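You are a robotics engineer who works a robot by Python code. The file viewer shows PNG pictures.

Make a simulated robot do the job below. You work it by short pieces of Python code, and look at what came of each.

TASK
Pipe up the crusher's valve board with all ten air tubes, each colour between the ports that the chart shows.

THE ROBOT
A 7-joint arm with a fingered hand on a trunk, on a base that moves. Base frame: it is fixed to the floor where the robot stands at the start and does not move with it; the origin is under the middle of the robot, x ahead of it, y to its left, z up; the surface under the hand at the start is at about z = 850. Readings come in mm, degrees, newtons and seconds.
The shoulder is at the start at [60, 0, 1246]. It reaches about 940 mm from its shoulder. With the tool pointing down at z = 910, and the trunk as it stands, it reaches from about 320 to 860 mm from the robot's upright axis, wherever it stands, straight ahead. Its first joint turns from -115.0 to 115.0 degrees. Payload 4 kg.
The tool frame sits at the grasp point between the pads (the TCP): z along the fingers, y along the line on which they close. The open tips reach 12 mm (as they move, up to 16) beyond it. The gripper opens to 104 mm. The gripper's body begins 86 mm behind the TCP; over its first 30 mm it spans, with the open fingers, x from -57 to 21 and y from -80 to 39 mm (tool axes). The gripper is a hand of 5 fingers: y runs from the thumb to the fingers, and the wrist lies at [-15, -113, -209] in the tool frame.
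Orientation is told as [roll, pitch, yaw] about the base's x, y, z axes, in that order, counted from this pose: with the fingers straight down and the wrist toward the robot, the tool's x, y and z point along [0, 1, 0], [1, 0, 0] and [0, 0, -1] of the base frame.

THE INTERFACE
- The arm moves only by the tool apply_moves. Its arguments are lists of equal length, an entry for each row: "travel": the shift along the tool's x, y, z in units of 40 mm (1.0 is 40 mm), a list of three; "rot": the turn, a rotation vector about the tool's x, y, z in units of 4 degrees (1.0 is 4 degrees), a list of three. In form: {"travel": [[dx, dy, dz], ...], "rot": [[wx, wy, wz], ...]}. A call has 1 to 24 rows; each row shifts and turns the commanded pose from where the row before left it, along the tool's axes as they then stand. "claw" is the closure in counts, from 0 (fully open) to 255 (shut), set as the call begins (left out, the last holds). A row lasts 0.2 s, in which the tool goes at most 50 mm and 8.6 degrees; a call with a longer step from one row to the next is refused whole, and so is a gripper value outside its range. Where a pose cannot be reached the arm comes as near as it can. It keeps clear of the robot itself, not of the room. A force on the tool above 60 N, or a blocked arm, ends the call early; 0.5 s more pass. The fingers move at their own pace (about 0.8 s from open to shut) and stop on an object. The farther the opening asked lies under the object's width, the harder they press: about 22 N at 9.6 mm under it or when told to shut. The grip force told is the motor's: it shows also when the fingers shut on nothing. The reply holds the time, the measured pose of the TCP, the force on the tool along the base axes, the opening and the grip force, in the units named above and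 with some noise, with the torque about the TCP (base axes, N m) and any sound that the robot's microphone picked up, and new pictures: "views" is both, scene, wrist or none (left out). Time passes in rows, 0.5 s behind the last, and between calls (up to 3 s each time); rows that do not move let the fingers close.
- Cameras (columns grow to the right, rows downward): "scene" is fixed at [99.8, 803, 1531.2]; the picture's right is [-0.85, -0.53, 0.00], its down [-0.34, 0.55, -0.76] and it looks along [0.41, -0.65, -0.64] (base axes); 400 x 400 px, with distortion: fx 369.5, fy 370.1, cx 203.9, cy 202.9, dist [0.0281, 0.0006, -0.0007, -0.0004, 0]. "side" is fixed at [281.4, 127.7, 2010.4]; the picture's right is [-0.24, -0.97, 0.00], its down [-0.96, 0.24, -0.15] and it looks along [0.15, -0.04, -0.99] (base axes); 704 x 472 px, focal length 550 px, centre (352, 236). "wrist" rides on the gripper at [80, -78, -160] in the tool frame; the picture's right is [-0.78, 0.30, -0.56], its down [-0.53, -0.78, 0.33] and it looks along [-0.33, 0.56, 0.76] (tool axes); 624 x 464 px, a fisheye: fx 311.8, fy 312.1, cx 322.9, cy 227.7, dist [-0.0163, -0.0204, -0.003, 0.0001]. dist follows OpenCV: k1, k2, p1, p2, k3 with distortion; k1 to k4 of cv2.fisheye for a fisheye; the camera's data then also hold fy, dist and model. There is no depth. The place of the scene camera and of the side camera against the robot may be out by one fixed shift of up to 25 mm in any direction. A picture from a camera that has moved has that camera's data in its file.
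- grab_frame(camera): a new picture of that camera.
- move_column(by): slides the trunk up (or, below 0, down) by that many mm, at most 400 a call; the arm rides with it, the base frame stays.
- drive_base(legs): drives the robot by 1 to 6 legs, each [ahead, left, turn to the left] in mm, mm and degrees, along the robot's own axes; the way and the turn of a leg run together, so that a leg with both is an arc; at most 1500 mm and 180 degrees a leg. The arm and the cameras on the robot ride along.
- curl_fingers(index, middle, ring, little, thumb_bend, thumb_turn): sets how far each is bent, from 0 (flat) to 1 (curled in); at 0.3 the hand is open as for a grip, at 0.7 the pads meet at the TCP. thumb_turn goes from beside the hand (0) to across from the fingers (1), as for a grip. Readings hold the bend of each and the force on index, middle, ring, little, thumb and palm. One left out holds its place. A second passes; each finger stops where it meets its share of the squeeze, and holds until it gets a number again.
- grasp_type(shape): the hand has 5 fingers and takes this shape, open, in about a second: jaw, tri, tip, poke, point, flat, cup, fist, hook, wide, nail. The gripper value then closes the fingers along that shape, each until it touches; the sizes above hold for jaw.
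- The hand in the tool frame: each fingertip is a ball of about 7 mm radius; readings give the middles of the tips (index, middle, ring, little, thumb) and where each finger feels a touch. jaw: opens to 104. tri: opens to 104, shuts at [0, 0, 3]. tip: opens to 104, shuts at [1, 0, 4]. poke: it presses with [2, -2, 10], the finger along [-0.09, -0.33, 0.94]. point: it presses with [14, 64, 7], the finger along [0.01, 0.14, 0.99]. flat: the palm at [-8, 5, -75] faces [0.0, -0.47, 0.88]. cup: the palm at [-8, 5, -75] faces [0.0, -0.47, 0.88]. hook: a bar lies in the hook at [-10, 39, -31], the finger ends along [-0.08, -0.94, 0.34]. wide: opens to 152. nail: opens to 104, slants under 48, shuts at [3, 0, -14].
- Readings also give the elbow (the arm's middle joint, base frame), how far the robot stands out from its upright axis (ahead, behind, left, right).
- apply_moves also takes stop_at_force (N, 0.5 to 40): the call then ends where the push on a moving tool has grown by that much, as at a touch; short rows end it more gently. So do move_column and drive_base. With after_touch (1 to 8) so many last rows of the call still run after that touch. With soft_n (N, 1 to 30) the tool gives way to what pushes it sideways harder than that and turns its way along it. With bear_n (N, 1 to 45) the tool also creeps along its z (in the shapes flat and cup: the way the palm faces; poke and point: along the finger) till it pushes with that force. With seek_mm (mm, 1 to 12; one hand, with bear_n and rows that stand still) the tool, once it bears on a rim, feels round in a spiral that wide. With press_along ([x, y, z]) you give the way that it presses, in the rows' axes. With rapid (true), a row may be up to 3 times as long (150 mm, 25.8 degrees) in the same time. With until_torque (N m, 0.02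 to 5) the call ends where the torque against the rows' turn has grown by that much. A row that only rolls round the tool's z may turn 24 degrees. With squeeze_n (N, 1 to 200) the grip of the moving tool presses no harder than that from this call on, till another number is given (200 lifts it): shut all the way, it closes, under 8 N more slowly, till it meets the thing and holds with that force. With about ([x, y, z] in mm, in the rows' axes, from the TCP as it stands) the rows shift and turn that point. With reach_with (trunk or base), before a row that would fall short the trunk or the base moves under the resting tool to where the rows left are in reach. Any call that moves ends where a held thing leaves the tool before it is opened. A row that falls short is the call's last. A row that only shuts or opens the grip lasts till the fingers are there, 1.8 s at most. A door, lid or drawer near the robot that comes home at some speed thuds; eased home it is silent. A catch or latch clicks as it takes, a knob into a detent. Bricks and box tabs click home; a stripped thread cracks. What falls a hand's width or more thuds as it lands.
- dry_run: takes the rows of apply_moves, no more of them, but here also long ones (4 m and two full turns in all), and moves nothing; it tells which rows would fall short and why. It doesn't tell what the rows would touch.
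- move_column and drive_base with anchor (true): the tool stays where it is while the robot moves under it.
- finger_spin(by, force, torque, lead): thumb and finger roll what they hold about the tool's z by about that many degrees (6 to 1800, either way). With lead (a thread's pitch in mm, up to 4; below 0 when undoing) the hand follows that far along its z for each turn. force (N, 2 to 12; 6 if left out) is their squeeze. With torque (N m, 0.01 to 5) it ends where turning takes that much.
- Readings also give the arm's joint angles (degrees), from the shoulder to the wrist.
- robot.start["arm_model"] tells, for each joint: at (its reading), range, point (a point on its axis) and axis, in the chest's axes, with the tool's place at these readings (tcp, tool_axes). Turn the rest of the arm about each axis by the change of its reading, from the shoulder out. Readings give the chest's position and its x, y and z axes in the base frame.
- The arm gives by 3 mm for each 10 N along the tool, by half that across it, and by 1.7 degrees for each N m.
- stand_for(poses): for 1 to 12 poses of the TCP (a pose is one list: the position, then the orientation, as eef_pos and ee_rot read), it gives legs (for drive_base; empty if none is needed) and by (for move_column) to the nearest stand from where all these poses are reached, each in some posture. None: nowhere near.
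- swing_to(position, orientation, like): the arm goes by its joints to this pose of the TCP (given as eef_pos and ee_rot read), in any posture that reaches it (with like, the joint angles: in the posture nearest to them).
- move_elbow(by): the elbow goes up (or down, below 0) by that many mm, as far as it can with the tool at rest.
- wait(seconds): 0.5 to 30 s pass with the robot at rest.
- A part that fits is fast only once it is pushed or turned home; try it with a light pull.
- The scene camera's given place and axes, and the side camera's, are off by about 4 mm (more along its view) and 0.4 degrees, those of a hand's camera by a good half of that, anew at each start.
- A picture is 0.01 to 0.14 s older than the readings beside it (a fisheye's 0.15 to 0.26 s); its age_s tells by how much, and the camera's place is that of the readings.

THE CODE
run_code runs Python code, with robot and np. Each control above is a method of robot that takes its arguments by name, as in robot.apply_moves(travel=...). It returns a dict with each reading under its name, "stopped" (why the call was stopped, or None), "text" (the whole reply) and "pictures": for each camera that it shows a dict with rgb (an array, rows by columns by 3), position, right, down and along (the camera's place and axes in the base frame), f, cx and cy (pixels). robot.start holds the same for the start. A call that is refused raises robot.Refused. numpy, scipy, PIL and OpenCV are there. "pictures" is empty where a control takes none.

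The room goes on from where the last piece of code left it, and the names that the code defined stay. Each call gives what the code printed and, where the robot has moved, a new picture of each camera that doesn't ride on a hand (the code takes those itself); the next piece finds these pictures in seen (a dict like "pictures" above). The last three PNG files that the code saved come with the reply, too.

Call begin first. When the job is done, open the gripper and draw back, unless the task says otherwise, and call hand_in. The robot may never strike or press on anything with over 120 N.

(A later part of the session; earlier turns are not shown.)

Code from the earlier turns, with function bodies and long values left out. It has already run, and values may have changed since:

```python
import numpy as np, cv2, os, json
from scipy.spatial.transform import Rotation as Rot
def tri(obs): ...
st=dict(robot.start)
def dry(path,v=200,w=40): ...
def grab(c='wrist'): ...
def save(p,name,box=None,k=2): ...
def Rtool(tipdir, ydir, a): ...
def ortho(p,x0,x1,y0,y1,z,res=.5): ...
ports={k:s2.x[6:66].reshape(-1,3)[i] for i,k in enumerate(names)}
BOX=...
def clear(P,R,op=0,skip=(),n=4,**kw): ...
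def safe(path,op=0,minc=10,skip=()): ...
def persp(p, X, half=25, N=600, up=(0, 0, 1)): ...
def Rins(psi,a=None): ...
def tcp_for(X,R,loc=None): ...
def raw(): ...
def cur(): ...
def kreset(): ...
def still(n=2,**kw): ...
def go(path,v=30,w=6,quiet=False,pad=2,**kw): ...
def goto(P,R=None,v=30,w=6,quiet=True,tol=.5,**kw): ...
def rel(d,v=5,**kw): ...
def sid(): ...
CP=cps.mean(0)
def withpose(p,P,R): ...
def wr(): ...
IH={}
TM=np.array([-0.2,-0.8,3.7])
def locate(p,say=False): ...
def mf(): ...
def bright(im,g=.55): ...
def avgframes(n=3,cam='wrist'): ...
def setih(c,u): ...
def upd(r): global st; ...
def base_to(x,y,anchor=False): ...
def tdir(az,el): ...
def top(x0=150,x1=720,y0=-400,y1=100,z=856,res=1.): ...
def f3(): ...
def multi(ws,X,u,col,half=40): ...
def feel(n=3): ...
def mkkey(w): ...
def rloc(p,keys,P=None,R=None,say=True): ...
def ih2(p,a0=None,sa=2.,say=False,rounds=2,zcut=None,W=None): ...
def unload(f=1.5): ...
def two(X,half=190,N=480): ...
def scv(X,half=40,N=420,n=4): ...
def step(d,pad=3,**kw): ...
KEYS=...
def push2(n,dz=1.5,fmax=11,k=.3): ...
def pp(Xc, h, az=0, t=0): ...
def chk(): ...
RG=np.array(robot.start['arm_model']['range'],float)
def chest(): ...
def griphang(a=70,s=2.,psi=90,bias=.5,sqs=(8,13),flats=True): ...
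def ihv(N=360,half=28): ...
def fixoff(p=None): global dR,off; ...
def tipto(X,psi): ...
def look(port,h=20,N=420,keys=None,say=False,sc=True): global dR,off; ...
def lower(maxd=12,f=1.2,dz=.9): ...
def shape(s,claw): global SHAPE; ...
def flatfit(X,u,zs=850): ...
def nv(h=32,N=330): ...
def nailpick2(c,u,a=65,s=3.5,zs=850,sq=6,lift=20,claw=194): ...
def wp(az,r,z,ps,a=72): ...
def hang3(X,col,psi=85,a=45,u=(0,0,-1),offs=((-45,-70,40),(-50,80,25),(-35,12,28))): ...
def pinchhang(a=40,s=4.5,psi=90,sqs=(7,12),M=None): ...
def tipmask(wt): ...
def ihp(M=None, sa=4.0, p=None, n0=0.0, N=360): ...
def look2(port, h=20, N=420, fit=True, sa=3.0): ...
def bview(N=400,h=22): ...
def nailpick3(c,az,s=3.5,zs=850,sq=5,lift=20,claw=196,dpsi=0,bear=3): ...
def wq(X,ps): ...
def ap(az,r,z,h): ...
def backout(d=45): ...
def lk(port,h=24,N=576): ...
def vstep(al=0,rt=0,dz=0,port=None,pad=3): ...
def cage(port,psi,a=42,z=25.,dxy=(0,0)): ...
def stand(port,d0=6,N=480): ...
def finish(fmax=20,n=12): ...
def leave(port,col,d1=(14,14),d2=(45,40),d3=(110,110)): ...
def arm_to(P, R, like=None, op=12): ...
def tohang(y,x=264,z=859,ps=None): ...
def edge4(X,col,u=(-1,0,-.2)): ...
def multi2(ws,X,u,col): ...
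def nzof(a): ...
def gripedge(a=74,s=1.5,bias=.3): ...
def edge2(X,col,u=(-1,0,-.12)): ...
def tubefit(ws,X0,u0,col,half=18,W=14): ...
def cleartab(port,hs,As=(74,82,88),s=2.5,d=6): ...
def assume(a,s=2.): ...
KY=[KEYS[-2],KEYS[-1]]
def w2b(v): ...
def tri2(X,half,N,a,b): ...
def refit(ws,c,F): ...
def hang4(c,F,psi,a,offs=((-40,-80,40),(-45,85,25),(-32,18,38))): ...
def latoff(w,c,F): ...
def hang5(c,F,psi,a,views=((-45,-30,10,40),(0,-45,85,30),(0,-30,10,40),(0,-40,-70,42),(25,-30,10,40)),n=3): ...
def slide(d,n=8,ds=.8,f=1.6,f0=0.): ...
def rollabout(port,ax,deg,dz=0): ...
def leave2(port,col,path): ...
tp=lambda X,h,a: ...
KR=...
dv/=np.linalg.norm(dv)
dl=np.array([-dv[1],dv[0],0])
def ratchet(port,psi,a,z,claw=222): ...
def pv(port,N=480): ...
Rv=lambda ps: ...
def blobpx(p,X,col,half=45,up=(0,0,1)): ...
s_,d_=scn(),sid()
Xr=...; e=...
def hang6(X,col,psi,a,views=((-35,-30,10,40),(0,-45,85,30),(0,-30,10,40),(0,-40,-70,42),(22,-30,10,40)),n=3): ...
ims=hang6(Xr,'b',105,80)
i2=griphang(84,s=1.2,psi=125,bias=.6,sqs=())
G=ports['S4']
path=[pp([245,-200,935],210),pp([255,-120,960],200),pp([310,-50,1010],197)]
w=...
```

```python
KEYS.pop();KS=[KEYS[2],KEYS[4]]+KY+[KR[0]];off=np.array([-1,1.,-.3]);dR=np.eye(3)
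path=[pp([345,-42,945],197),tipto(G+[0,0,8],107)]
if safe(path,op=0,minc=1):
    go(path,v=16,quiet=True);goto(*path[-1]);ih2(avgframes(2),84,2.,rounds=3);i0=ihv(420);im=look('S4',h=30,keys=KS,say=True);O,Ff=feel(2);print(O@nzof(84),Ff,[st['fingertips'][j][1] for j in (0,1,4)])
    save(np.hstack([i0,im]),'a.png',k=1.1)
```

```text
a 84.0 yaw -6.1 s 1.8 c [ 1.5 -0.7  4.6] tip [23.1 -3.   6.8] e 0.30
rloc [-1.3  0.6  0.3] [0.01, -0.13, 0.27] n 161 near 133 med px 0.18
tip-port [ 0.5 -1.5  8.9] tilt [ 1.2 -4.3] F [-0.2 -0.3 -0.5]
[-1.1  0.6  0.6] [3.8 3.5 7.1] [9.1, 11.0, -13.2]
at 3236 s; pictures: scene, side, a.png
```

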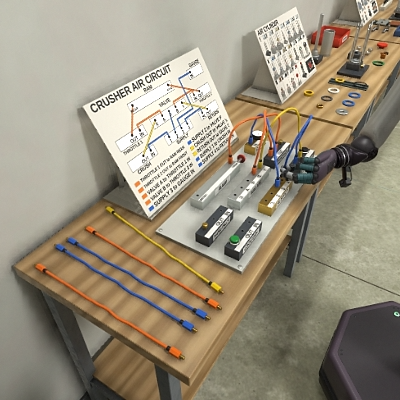

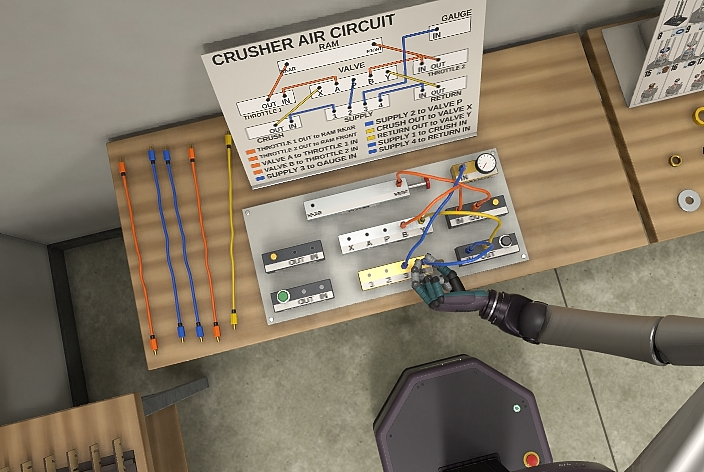

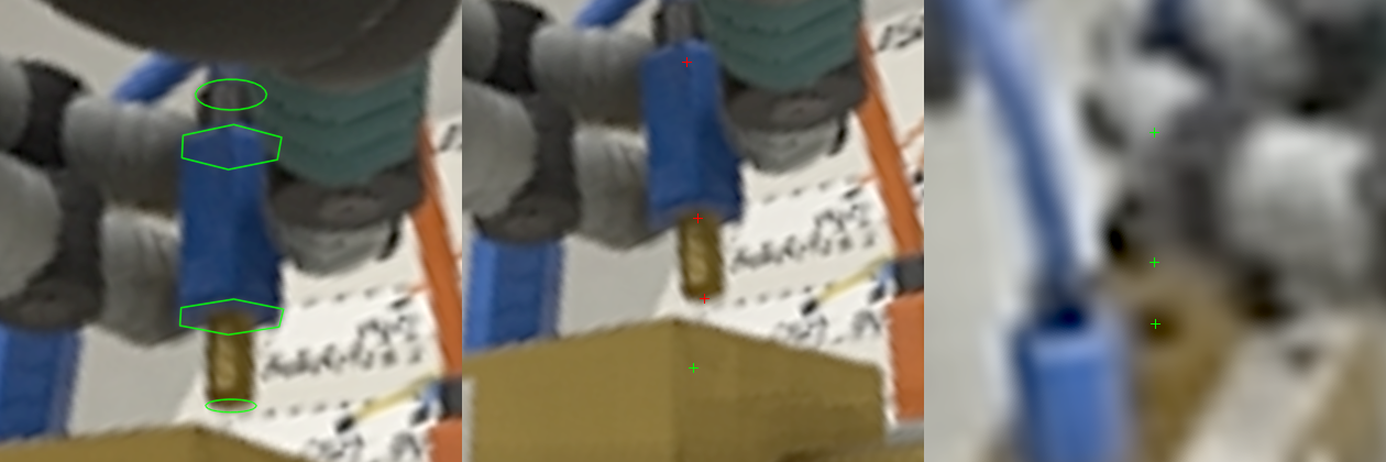

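```python
def touchdown(port,psi,keys,al=0,f=1.,maxd=6):
    global dv,dl
    X=ports[port];Pc,Rc=cur();dv=(X-(Pc+Rc@CP))*[1,1,0];dv/=np.linalg.norm(dv);dl=np.array([-dv[1],dv[0],0]);T0=X+dv*al
    goto(*tipto(T0+[0,0,3.5],psi),v=6,tol=.4);p=avgframes(2);a=IH['a'];ih2(p,a,.7,rounds=2);ihv();im=look(port,h=24,keys=keys,sc=False);e=cur()[0]+off+dR@cur()[1]@IH['tip']-T0;step([-e[0],-e[1],1.5-e[2]],pad=1)
    z=lower(maxd,f=f,dz=.7);im2=look(port,h=24,keys=keys);f3();return np.hstack([im,im2])
save(touchdown('S4',107,KS),'a.png',k=1.1)
```

```text
a 84.1 yaw -5.8 s 1.6 c [ 1.3 -0.8  4.4] tip [22.9 -3.   6.6] e 0.31
tip-port [-0.2 -0.7  5. ] tilt [-0.4 -0.3] F [ 0.1 -0.3 -0.2]
lowered 2.1 [0.0, 0.9, 1.2] [0.9 0.5 1.9]
tip-port [ 0.9  0.8 -0.5] tilt [-0.4  0.3] F [0.9 0.5 1.9]
bend [0.67, 0.68, 0.66] ff [5.1, 4.3, 9.3] tips [[9.4, 9.1, 5.1], [-9.0, 9.6, 3.9], [0.0, -13.2, 3.9]] ['touch: [[8.8, 3.7, 2.9], [-6.1, 5.1, 3.5], -, -, [1.5, -7.7, 2.7]]'] F [1.6, 0.8, 1.8]
at 3240 s; pictures: scene, side, a.png
```

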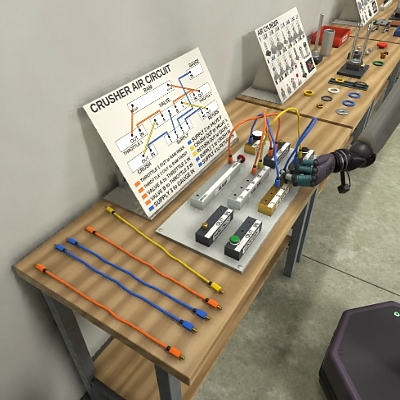

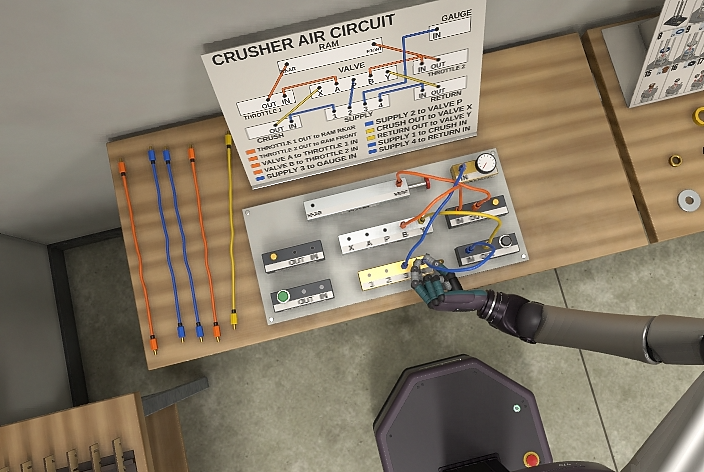

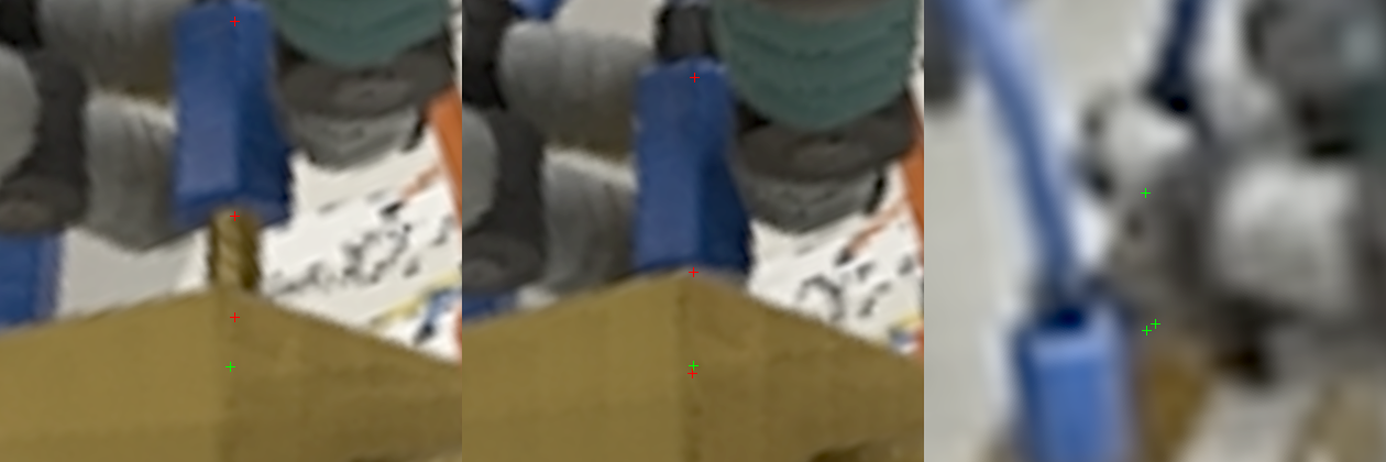

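```python
step(dv*.7,pad=2);print(mf());still(1,squeeze_n=11);ok=push2(6,1.1,8,k=.35);im2=look('S4',h=24,keys=KS);f3();save(im2,'a.png',k=1.3)
Pc,Rc=cur();print('index tip bottom',(Pc+off+dR@Rc@np.array(st['fingertips'][0]))[2]-7-892)
```

```text
[0.8 0.2 2. ]
1.1 [0.5 0.6 2.4] [6.9, 6.1, 12.2]  | 2.2 [0.1 0.6 3.5] [6.9, 6.2, 12.3]  | 3.3 [0.5 0.1 3.6] [6.4, 6.2, 12.4]  | 4.4 [ 1.2 -0.4  4.5] [6.3, 6.3, 12.5]  | 5.5 [ 0.2 -0.5  6.2] [6.4, 6.7, 13.1]  | 6.6 [ 0.5 -0.3  7.3] [6.5, 7.0, 12.9]  | 
tip-port [ 1.7  1.7 -5.6] tilt [-0.3  0.4] F [ 0.5 -0.3  7.3]
bend [0.68, 0.68, 0.67] ff [6.5, 7.0, 12.9] tips [[8.1, 8.0, 4.5], [-9.0, 9.6, 3.9], [-1.6, -13.2, 3.2]] ['touch: [[8.0, 3.9, 3.8], [-7.8, 5.6, 3.6], -, -, [-0.5, -7.8, 4.6]]'] F [1.0, -0.9, 7.3]
index tip bottom 3.2581360098074583
at 3247 s; pictures: scene, side, a.png
```

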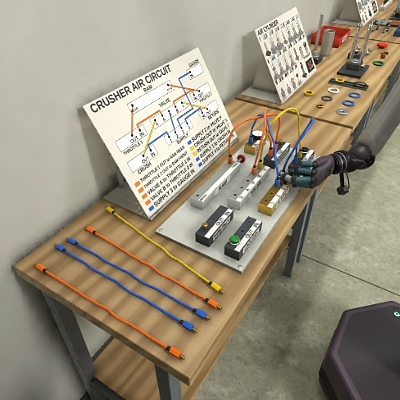

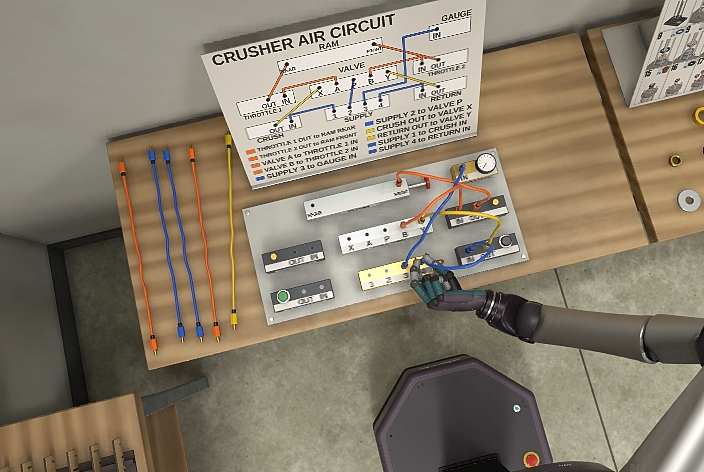

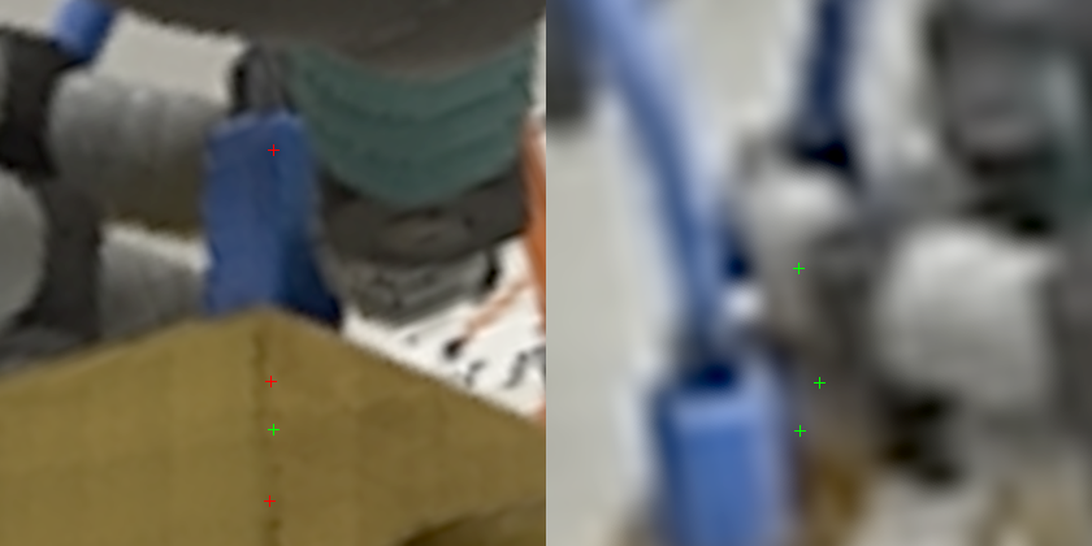

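```python
ok=push2(2,1.1,10,k=.3);unload()
for ps in (105,112,120):
    Rn=Rins(ps,44);print(ps,clear(tcp_for(G+[0,0,25],Rn,TM),Rn,op=6,n=2))
im=cage('S4',116,44,25,dxy=(1,1))
if im is not None: save(im,'a.png',k=1.2)
```

```text
1.1 [1.1 0.1 8.4] [6.3, 7.2, 12.7]  | 2.2 [0.4 0.7 9.2] [6.9, 7.1, 12.6]  | 
unloaded [ 1.3 -0.1  0.7]
105 [(-0.8, 'mid', 'P_S3'), (10.5, 'index', 'P_S3')]
112 [(1.9, 'mid', 'P_S3'), (11.7, 'index', 'supply')]
120 [(4.5, 'mid', 'P_S3'), (11.7, 'index', 'supply')]
locate: few ports 1
S4 depth 6.6 lean [1.8 4. ] e 0.19 grip z 22.3 axis-grip [0.1 2.5 0. ]
at 3256 s; pictures: scene, side, a.png
```

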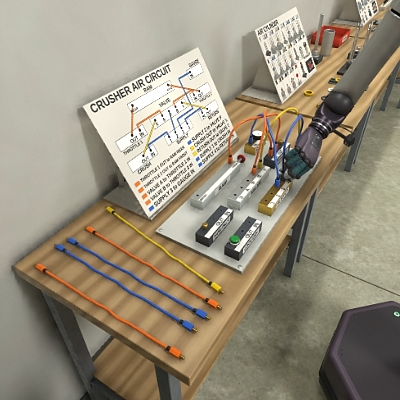

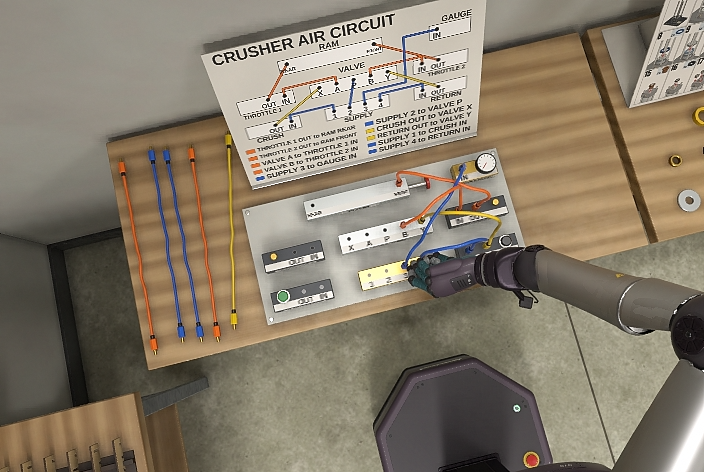

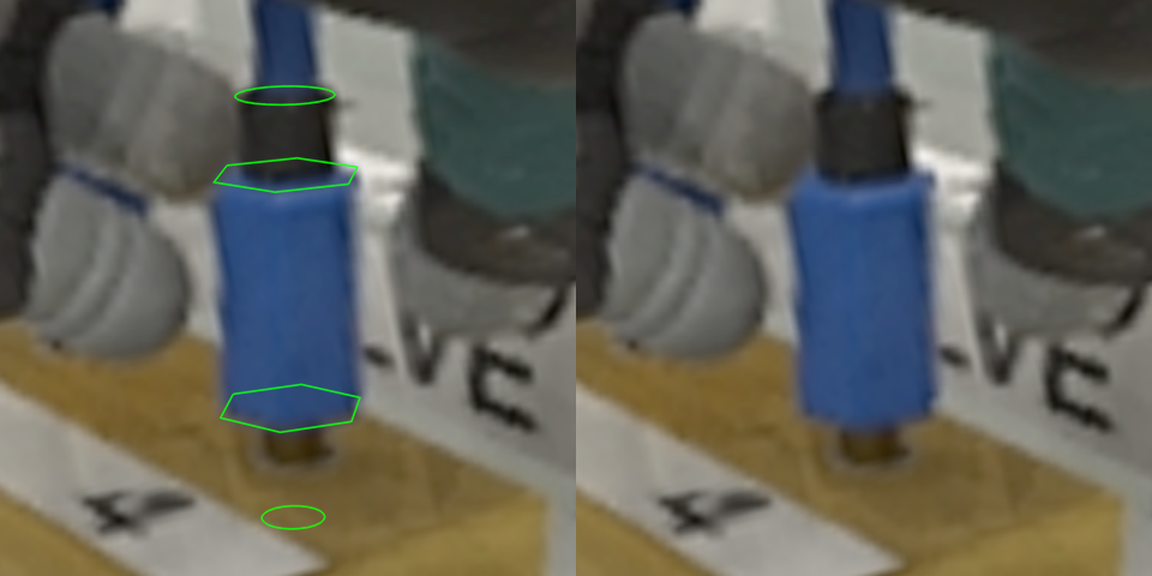

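```python
def fixoff(p=None,keys=None):
    global off,dR
    p=p or avgframes(2);P,R=rloc(p,keys or KEYS);Pc,Rc=cur();off=P-Pc;dR=R@Rc.T;return withpose(p,P,R)
im=stand('S4');g=cur()[0]+off+dR@cur()[1]@TM-G;print('grip',g)
d=np.r_[(IH['gerr'][:2]-g[:2])/2,24.3-g[2]];print(d);step(d,pad=2);ok=finish(18);print(ok);save(np.hstack([im[:,:480],pv('S4')]),'a.png',k=1)
```

```text
rloc [ 0.3  1.3 -0.5] [0.29, 0.05, 0.25] n 360 near 191 med px 0.42
S4 depth 6.8 lean [2.6 5.1] e 0.20 grip z 21.9 axis-grip [-0.4  1.9  0. ]
grip [ 1.3  0.2 21.9]
[-0.8  0.9  2.4]
bend [0.67, 0.69, 0.67] ff [4.3, 2.3, 3.7] tips [[8.9, 9.1, 4.9], [-8.1, 7.0, 4.0], [-0.3, -12.8, 2.4]] ['touch: [[6.1, 5.1, 7.0], [-5.1, 4.1, 3.5], -, -, [-0.9, -7.4, 5.0]]'] F [-2.4, 0.3, 2.5]
bend [0.67, 0.7, 0.68] ff [9.7, 6.9, 15.3] tips [[8.7, 7.8, 5.6], [-9.5, 8.6, 4.8], [-0.1, -11.1, 3.5]] ['touch: [[6.3, 4.8, 6.3], [-6.5, 4.5, 3.2], -, -, [-1.4, -6.1, 4.0]]'] F [-2.6, -0.2, 1.9]
1.4 [-2.8 -0.3  2.1] [10.5, 8.3, 16.2]  | 2.8 [-1.7 -0.5  6. ] [9.9, 9.2, 17.4]  | 4.2 [-1.8  0.4  8.8] [9.9, 10.3, 17.5]  | 5.6 [-1.   0.6 10.4] [8.7, 11.4, 17.8]  | 7.0 [-1.   0.7 11. ] [8.9, 11.8, 17.8]  | >> ['heard: snap']
8.4 [-0.9  0.3  9.3] [8.7, 11.3, 17.8] ['heard: snap'] | 
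True
at 3266 s; pictures: scene, side, a.png
```

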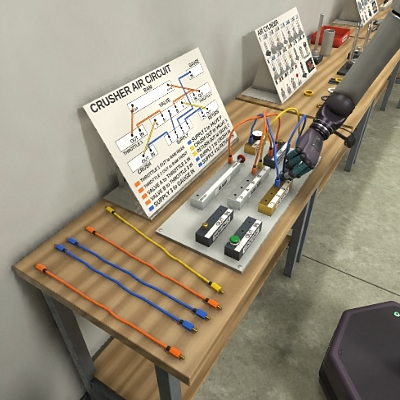

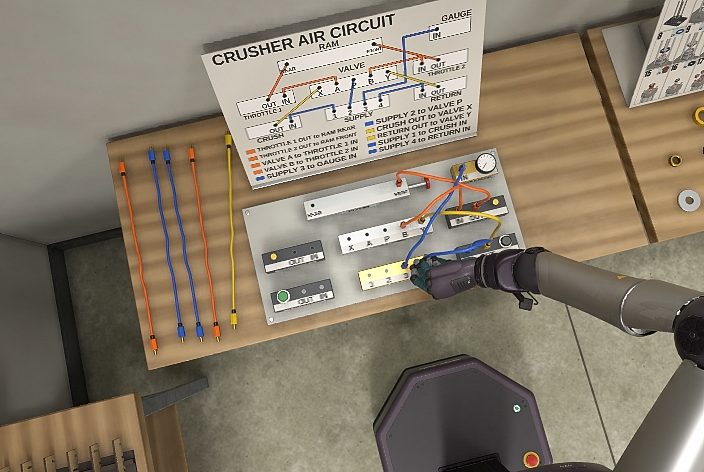

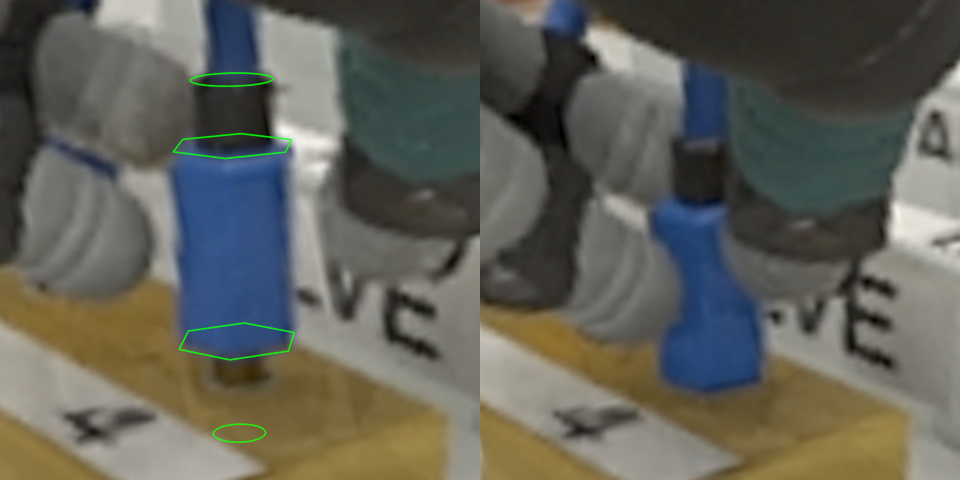

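```python
leave('S4','b',d2=(45,30),d3=(120,70));still(2)
save(bright(two([440,-70,930],170,560),.8),'a.png',k=1)
path=[(np.array([240,-60,1060.]),Rins(90,45))]
if safe(path,op=10): go(path,v=25,quiet=True)
base_to(-162,240);print(st['joint angles'],chest()[0])
save(top(280,780,250,600,856,.7),'b.png',k=1)
```

```text
pull [3.1, 0.2, -0.2, -1.6, -3.1] []
base [-158.5, 249.0, 0.3] [240.5, 296.6, 1059.5]
[45.3, 25.6, 28.7, 144.7, -74.0, -40.2, -49.1] [-159.2  247.7 1234.7]
at 3286 s; pictures: scene, side, a.png, b.png
```

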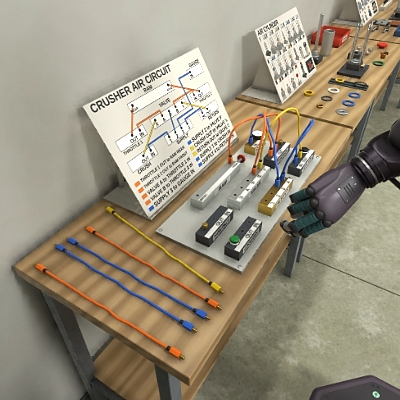

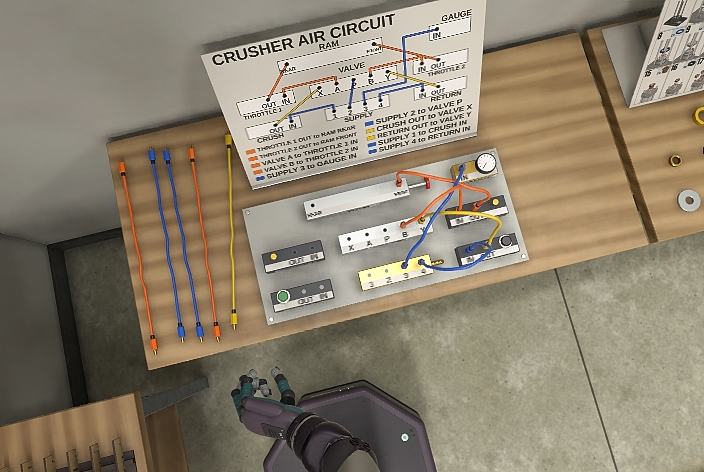

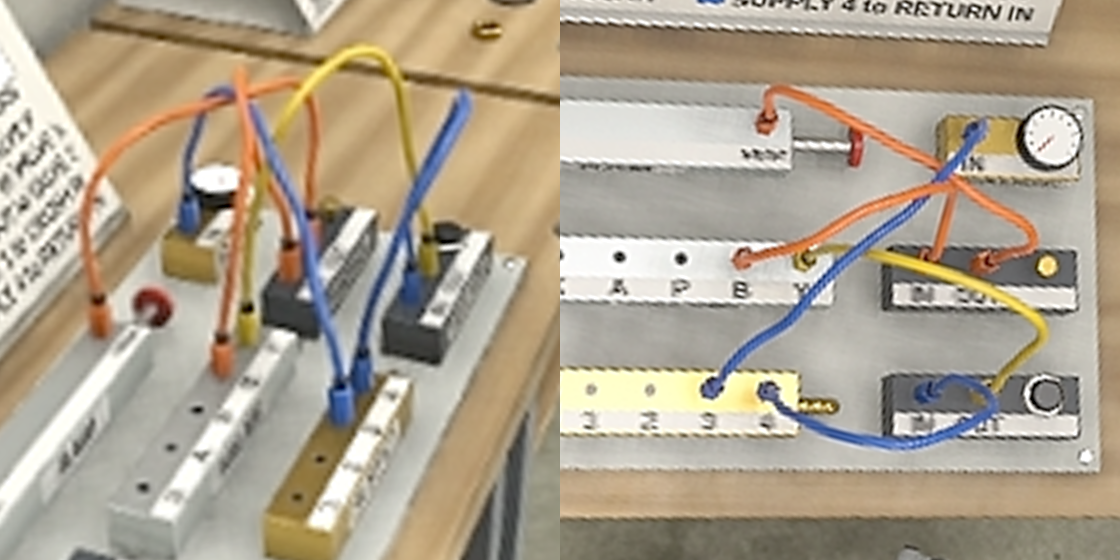

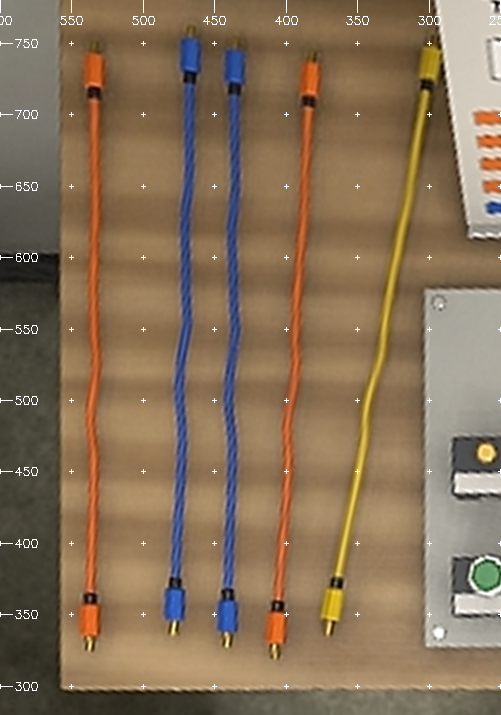

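```python
path=[(np.array([300,400,980.]),Rv(80)),(np.array([465,445,905.]),Rv(90))]
if safe(path,op=10):
    go(path,v=28,w=7,quiet=True,claw=235);goto(*path[-1]);still(2);w=wr();c,F,im=flatfit([350,441],tdir(180,0))
    def flattube(w,x,y,col,z=853):
        o=ortho(w,x-3,x+3,y-14,y+14,z,.2).astype(float)+1;v={'y':1-o[...,2]/o[...,1],'b':1-o[...,0]/o[...,2],'o':1-o[...,1]/o[...,0]}[col].mean(0);i=np.where(v>(v.max()+np.percentile(v,20))/2)[0];return y+14-.2*i.mean(),len(i)*.2
    print([flattube(w,x,440,'b') for x in (385,405,425)])
    save(np.hstack([im,bright(persp(w,[380,440,853],110,400)['rgb'],.8)]),'a.png',k=1.3)
print(st['joint angles'])
```

```text
flat [349.4 440.9 856. ] az 179.3 e 0.15
[(np.float64(441.4), 7.0), (np.float64(440.6), 7.0), (np.float64(439.7), 6.800000000000001)]
[-5.0, 70.3, 5.6, 63.3, -137.1, -50.3, 67.7]
at 3291 s; pictures: scene, side, a.png
```

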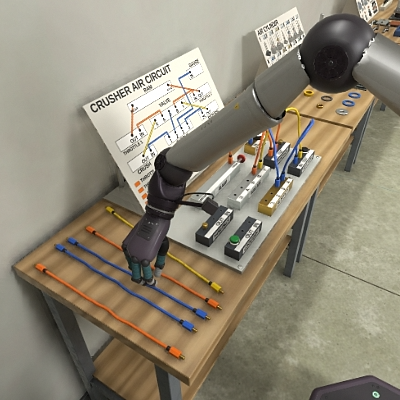

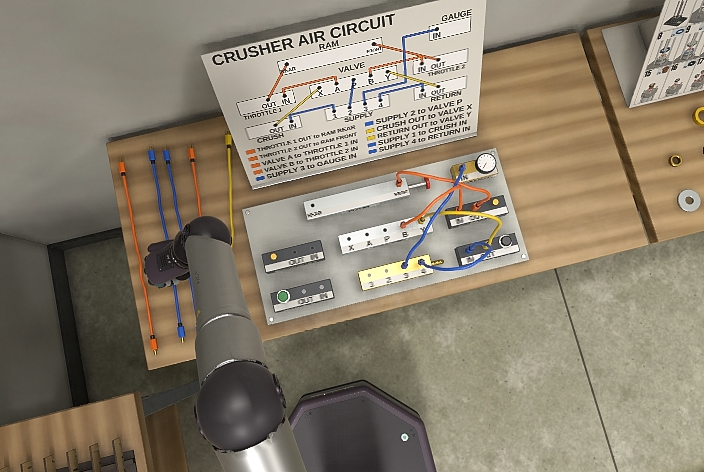

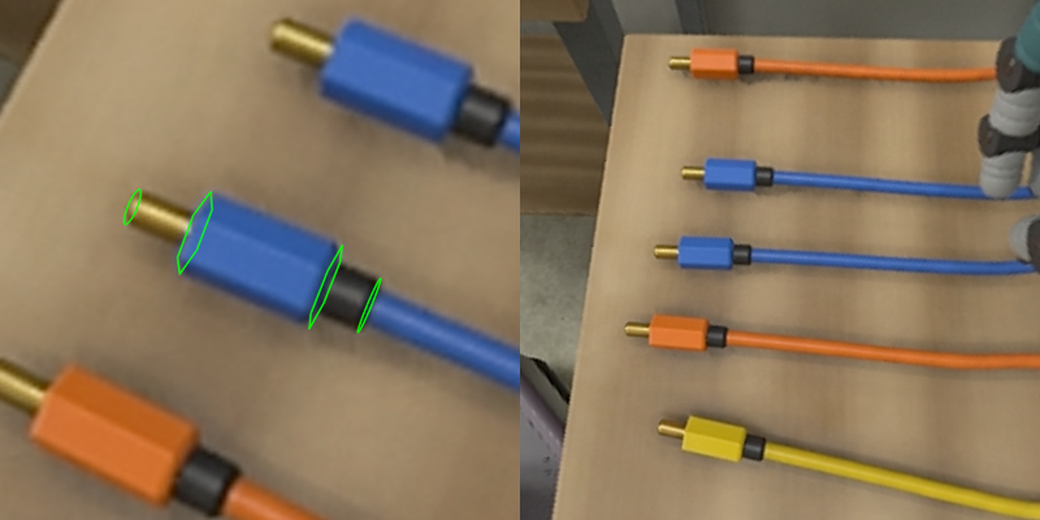

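```python
R9=Rv(90);still(3,claw=248,squeeze_n=3);print([st['fingertips'][j] for j in (0,1,4)])
ym=(st['fingertips'][0][1]/2+st['fingertips'][1][1]/2+st['fingertips'][4][1])/2
goto(np.array([412,440.4-ym,874.]),R9,v=15,tol=.4);r=upd(robot.apply_moves(travel=[[0,0,1/40]]*14,rot=[[0,0,0]]*14,stop_at_force=2));kreset();print(st['eef_pos'],st['finger forces'],mf())
r=upd(robot.apply_moves(travel=[[0,0,0]]*2+[[4/40,0,0]]*8+[[0,0,0]],rot=[[0,0,0]]*11,bear_n=2.5));kreset();print(st['eef_pos'],st['finger forces'],mf())
c2,F2,im=flatfit([319,441],tdir(180,0));save(np.hstack([im,bright(persp(wr(),[350,440,853],80,400)['rgb'],.8)]),'a.png',k=1.3)
```

```text
[[8.1, 8.1, 4.0], [-9.3, 8.5, 2.2], [-0.2, -8.4, 2.9]]
[413.9, 441.5, 862.7] [0.0, 0.1, 0.0, 0.1, 0.1, 0.0] [0.4 0.2 0.5]
[381.3, 440.0, 862.8] [2.0, 0.0, 0.0, 0.1, 0.0, 0.0] [ 0.5 -0.2  2.9]
flat [318.8 439.6 855.9] az -177.3 e 0.40
at 3302 s; pictures: scene, side, a.png
```

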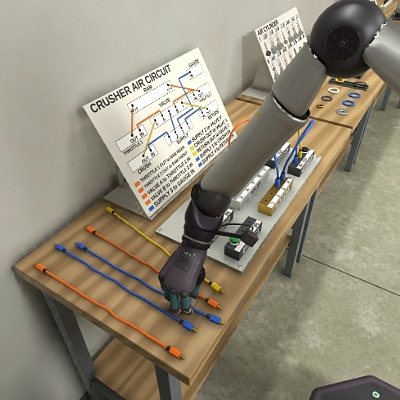

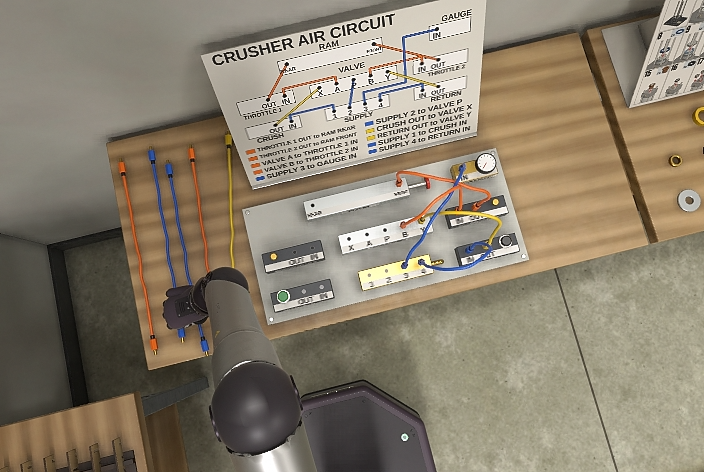

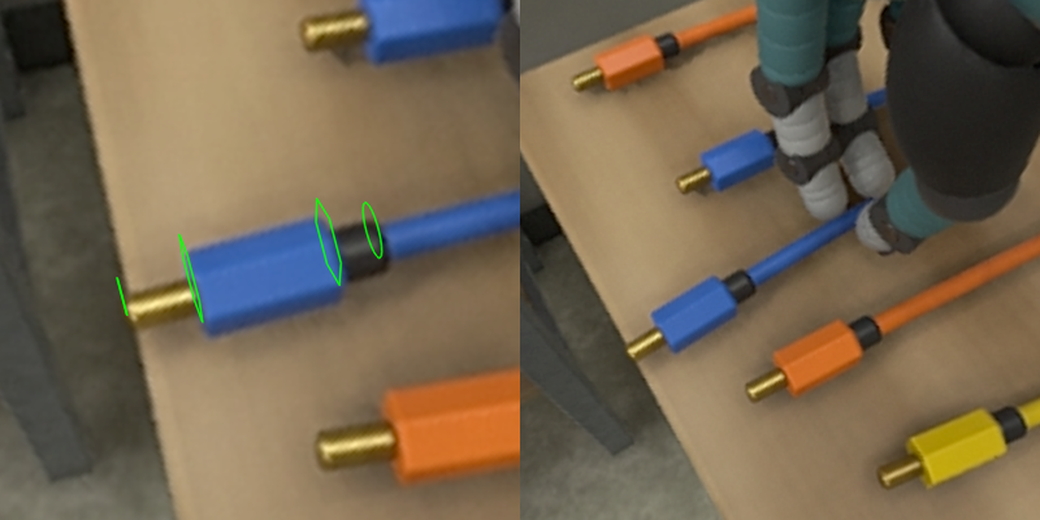

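```python
r=upd(robot.apply_moves(travel=[[0,0,0]]+[[3.86/40,0,0]]*14+[[0,0,0]],rot=[[0,0,0]]*16,bear_n=2.5));kreset();print(st['eef_pos'],st['finger forces'],mf())
rel([0,0,45],v=10,quiet=True);still(3,claw=205,squeeze_n=12);i3=edge2([266,439,850],'b')
if i3: save(np.hstack(i3),'b.png',k=1.3)
print(st['joint angles'])
```

```text
[326.3, 441.9, 862.2] [0.3, 0.1, 0.0, 0.0, 2.1, 0.0] [0.8 0.5 2.3]
!! 3306.4 [-0.6, -0.1, -0.1] stopped in row 4: the held thing left the tool; the commanded pose is now the measured one
t 3306.4 pos [325.7, 441.5, 874.7] rot [0.2, 0.0, 90.5] F [-0.6, -0.1, -0.1] T [-0.04, 0.02, 0.01] w 2.8 ff [0.0, 0.0, 0.0, 0.0, 0.0, 0.1] stop stopped in row 4: the held thing left the tool; the commanded pose is now the measured one ["joints allow a turn about the tool's z of: [180.0, -270.0]", 'stopped in row 4: the held thing left the tool; the commanded pose is now the measured one']
multi [264.3 441.5 847.5] u [-98.4   0.3 -17.8] px [0.3 0.3] rolls [5. 3.] e [0.19, 0.13]
refit [264.2 441.4 847.6] [-98.8   0.3 -15.3] [0.2, 0.13]
z by the edge 848.3 roll -4
[-42.0, 60.9, -5.3, 128.0, -10.4, -61.6, -50.7]
at 3315 s; pictures: scene, side, b.png
```

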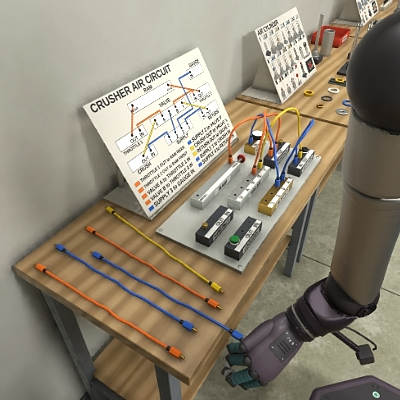

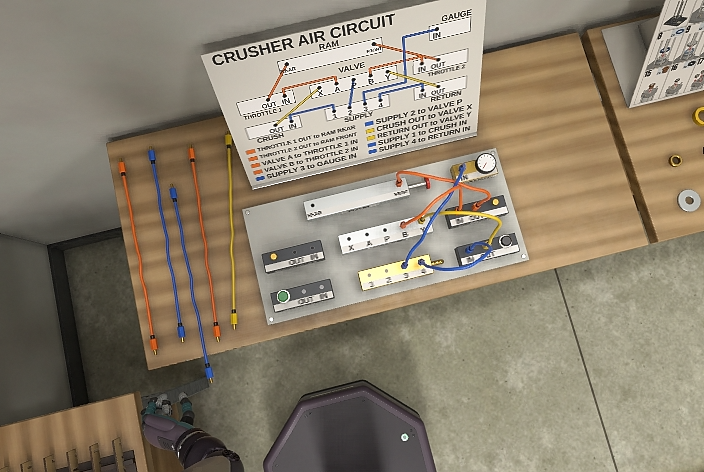

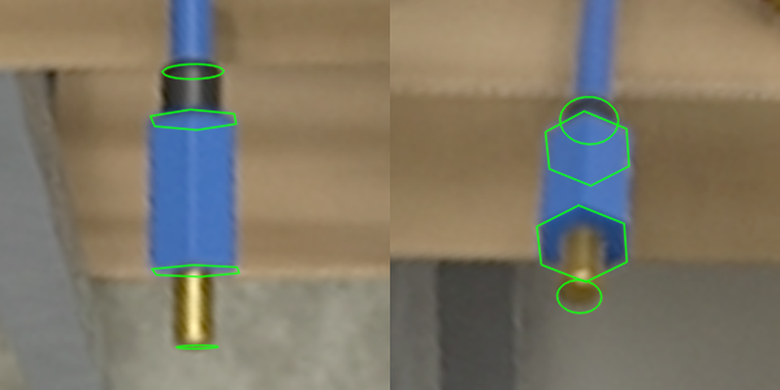

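```python
print(BOX);print(cur()[0])
save(top(-50,330,450,900,850,.8),'a.png',k=1.2);save(bright(wr()['rgb'],.8),'b.png',k=1.3)
```

```text
{'table': (300, 798, -1500, 561, 798, 850), 'plate': (327, 576, -256, 301, 850, 860), 'wall': (805, 900, -2000, 2000, 0, 2500), 'ram': (514, 554, -46, 172, 850, 892), 'rod': (521, 547, -92, -46, 862, 890), 'gauge': (515, 554, -240, -145, 850, 892), 'dial': (521, 561, -233, -193, 850, 907), 'valve': (429, 468, -73, 119, 850, 892), 't1': (429, 468, 156, 277, 850, 892), 't2': (429, 468, -232, -110, 850, 892), 'k1': (448, 464, 246, 262, 850, 907), 'k2': (448, 464, -217, -201, 850, 907), 'supply': (347, 386, -51, 97, 850, 892), 'crush': (347, 386, 156, 277, 850, 892), 'ret': (347, 386, -232, -110, 850, 892), 'btn1': (358, 390, 238, 270, 850, 905), 'btn2': (358, 390, -225, -193, 850, 905), 'stuff': (330, 800, -1500, -565, 850, 875), 'chart2': (598, 800, -1000, -567, 850, 1120), 'rail': (318, 780, -1500, 540, 750, 810)}
[231.2 508.5 891.9]
at 3315 s; pictures: a.png, b.png
```

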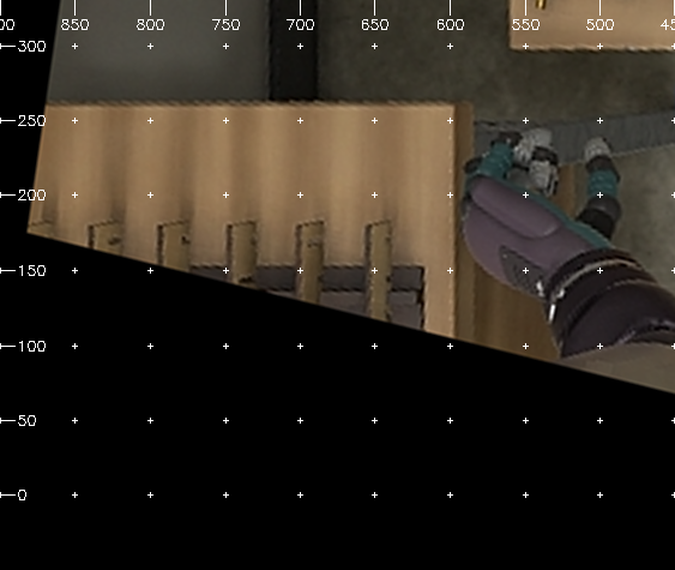

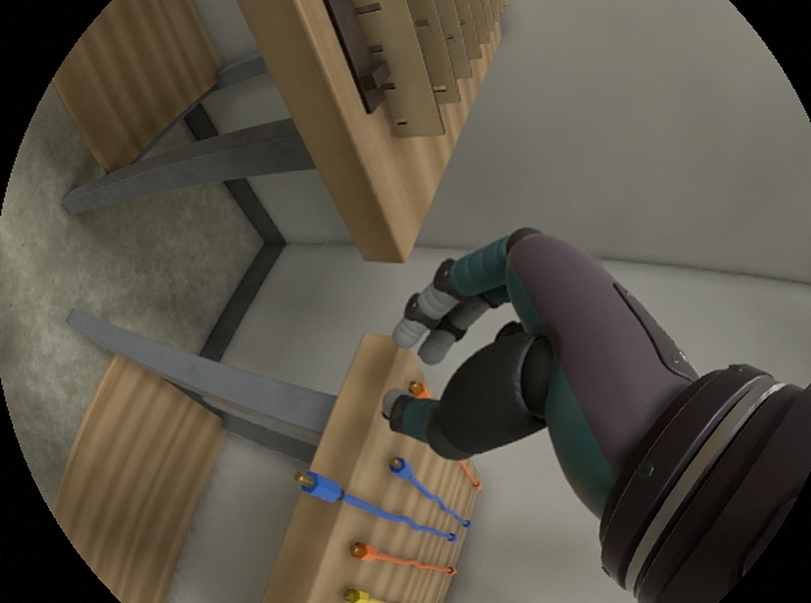

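```python
BOX['tab2']=(-700,265,590,1200,780,860);BOX['xylo']=(-400,190,610,1200,850,905)
cleartab('P',(135,140,145,150,155,160,170),As=(76,82,86),s=1.5);EC,EF=IH['ec'].copy(),IH['eF'].copy()
assume(82,1.5);G=ports['P']
carry=[pp([262,441,900],180,0,85),pp([255,441,1000],180,0,50),pp([270,420,1150],170,60,25),pp([400,210,1150],155,90,20),pp([400,110,1010],150,90,10),pp([420,50,960],150),pp([456,23,925],150)]
R0_=Rtool(EF[:,2],[0,1,0],84);print(dry([(tcp_for(EC+[0,0,50],R0_,TM),R0_),(tcp_for(EC,R0_,TM),R0_)]+carry)[:400])
```

```text
P 76 135:2 ind/valve | 140:2 ind/valve | 145:2 ind/valve | 150:2 ind/valve | 155:2 thu/P_S3 | 160:-4 thu/P_S3 | 170:-16 thu/P_S3
P 82 135:2 ind/valve | 140:2 ind/valve | 145:2 ind/valve | 150:2 ind/valve | 155:2 thu/P_S3 | 160:-4 thu/P_S3 | 170:-15 thu/P_S3
P 86 135:0 ind/valve | 140:0 ind/valve | 145:0 ind/valve | 150:0 ind/valve | 155:0 ind/valve | 160:-4 thu/P_S3 | 170:-15 thu/P_S3
every row is in reach
fingertips at the last pose, as now bent (base frame): [[462.0, 39.0, 916.0], [464.0, 37.0, 933.0], [402.0, 45.0, 958.0], [398.0, 46.0, 969.0], [444.0, 8.0, 924.0]]
at 3315 s; pictures: scene, side
```

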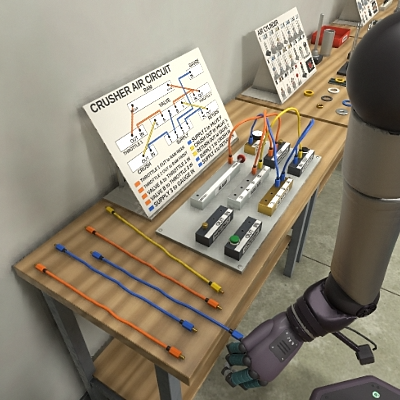

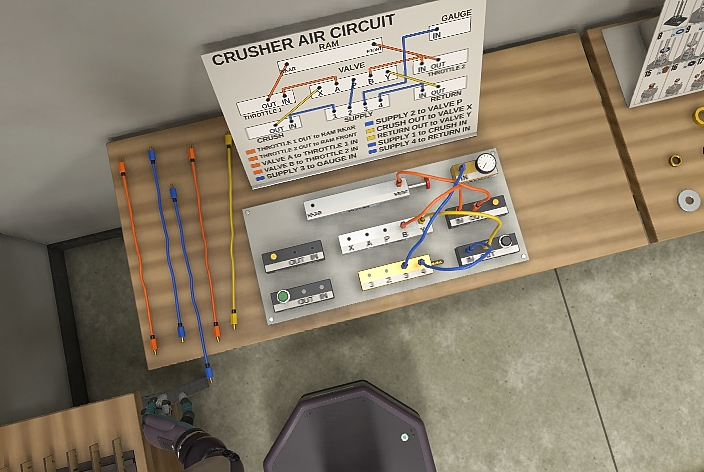

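```python
def newkey(first=False,keys=None,n=3):
    global off,dR
    still(2);p=avgframes(n)
    P,R=locate(p,say=True) if first else rloc(p,keys or KEYS[-2:]);Pc,Rc=cur();off=P-Pc;dR=R@Rc.T;KEYS.append(mkkey(withpose(p,P,R)));return bright(p['rgb'],.8)
path=[pp([230,440,1000],180,0,30),pp([400,100,1075],148)]
if safe(path,op=8):
    go(path,v=28,w=7,quiet=True);goto(*path[-1]);i1=newkey(True);print(rloc(avgframes(2),[KEYS[1],KEYS[3]])[0]-cur()[0])
    pb=[pp([425,50,985],148),pp([456,23,935],148)]
    if safe(pb,op=8,minc=2):
        goto(*pb[0],v=15);i2=newkey(keys=[KEYS[-1],KEYS[1]]);goto(*pb[1],v=10,stop_at_force=3);i3=newkey(keys=KEYS[-2:]+[KEYS[1]]);KP=KEYS[-3:];chk()
        save(np.hstack([i1,i2,i3]),'a.png',k=.75)
```

```text
locate [-0.7  0.2 -0.5] [0.17, 0.07, -0.13] {'REAR': 0.0, 'X': 0.0, 'A': 0.1, 'P': 0.1, 'T1OUT': 0.0, 'T1IN': 0.1, 'CIN': 0.1, 'S1': 0.1, 'S2': 0.1}
rloc [ 0.2  0.3 -0.9] [0.09, 0.14, -0.18] n 373 near 59 med px 0.32
[ 0.2  0.3 -0.9]
rloc [-0.6  0.8 -1.8] [0.15, 0.01, -0.22] n 276 near 42 med px 0.45
rloc [-0.9  0.5 -0.6] [0.2, 0.01, -0.18] n 111 near 74 med px 0.23
ff [0.1, 0.1, 0.0] tips [[8.9, 17.1, 3.8], [-9.3, 16.6, 3.5], [-0.1, -18.0, 2.8]] F [-0.2 -0.3  0.3] q [6.0, 82.0, -30.0, 98.0, -17.0, -91.0, -56.0]
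at 3328 s; pictures: scene, side, a.png
```

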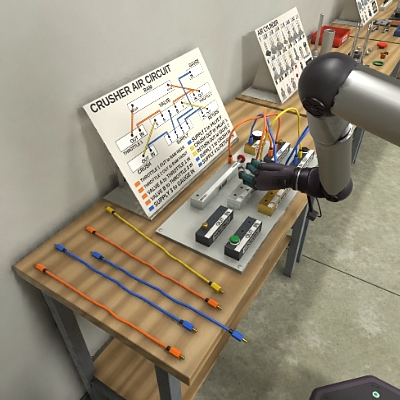

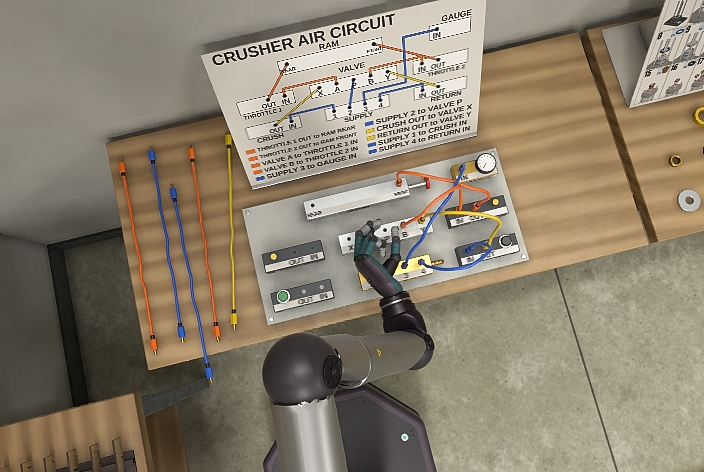

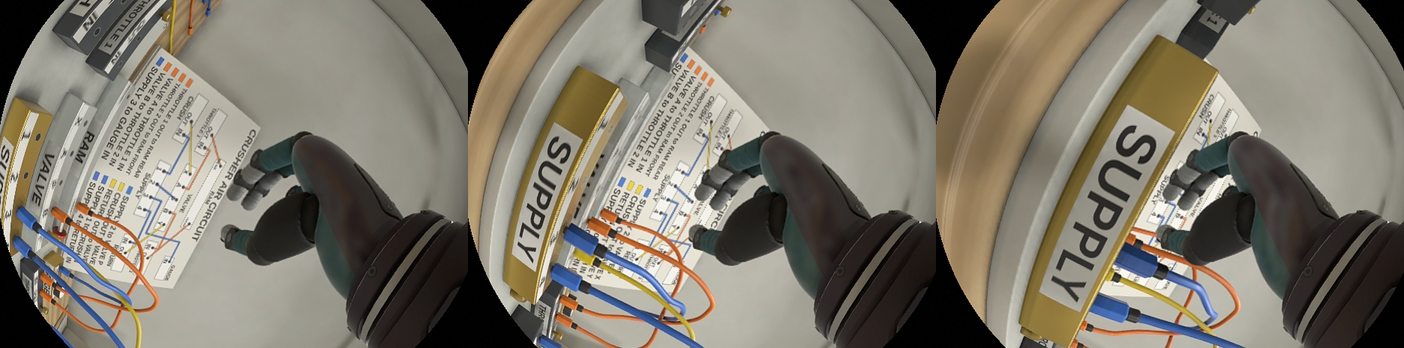

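```python
print(RG.T);pb=[pp([420,55,990],148),pp([330,200,1050],160),(np.array([255,441,930.]),Rv(90))]
if safe(pb,op=8,minc=2):
    go(pb[:1],v=14,quiet=True);go(pb[1:],v=28,w=7,quiet=True)
    i3=edge2([264,441,848],'b');ims=gripedge(88,s=1.2,bias=.3)
    if ims:
        still(3,squeeze_n=8);O,Ff=feel(4);print('feel',O@nzof(88),Ff,[st['fingertips'][j][1] for j in (0,1,4)]);ih2(avgframes(2),88,1.);ims.append(ihv(330));save(np.hstack(ims),'a.png',k=1.2)
        carry=[pp([262,441,900],180,0,85),pp([255,441,1000],180,0,50),pp([270,420,1150],170,60,25),pp([400,210,1150],155,90,20),pp([400,110,1010],148,90,10),pp([420,50,960],148),pp([456,23,915],148)];print(dry(carry)[:300])
```

```text
[[-112.  -18. -147.    2. -164. -115. -172.]
 [ 112.  155.  147.  152.  164.  115.  172.]]
multi [264.2 440.8 847.8] u [-98.3   0.6 -18.6] px [0.5 0.5] rolls [-2.  3.] e [0.2, 0.12]
refit [264.  440.8 847.9] [-98.8   0.2 -15.5] [0.2, 0.12]
z by the edge 848.3 roll -1
[(18.9, 'mid', 'table'), (28.1, 'thumb', 'table')] [-6.9  0.6 89.8]
a 87.9 yaw 1.0 s 1.3 c [ 1.  -0.1  3.9] tip [22.8  0.2  4.7] e 0.11
feel [-2.1 -1.3 -1.3] [1.8 1.1 2.7] [11.2, 11.5, -12.9]
a 87.9 yaw -1.1 s 0.3 c [0.1 1.5 3.8] tip [21.9  1.1  4.6] e 0.13
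feel [-20.7   nan  -5.5] [0.7 0.  0.1] [5.7, 4.5, -3.0]
a 88.3 yaw -6.0 s -5.8 c [-5.9  1.1  3.5] tip [15.8 -1.2  4.2] e 0.46
every row is in reach
fingertips at the last pose, as now bent (base frame): [[459.0, 28.0, 901.0], [458.0, 26.0, 918.0], [395.0, 52.0, 935.0], [390.0, 53.0, 947.0], [454.0, 21.0, 908.0]]
at 3353 s; pictures: scene, side, a.png
```

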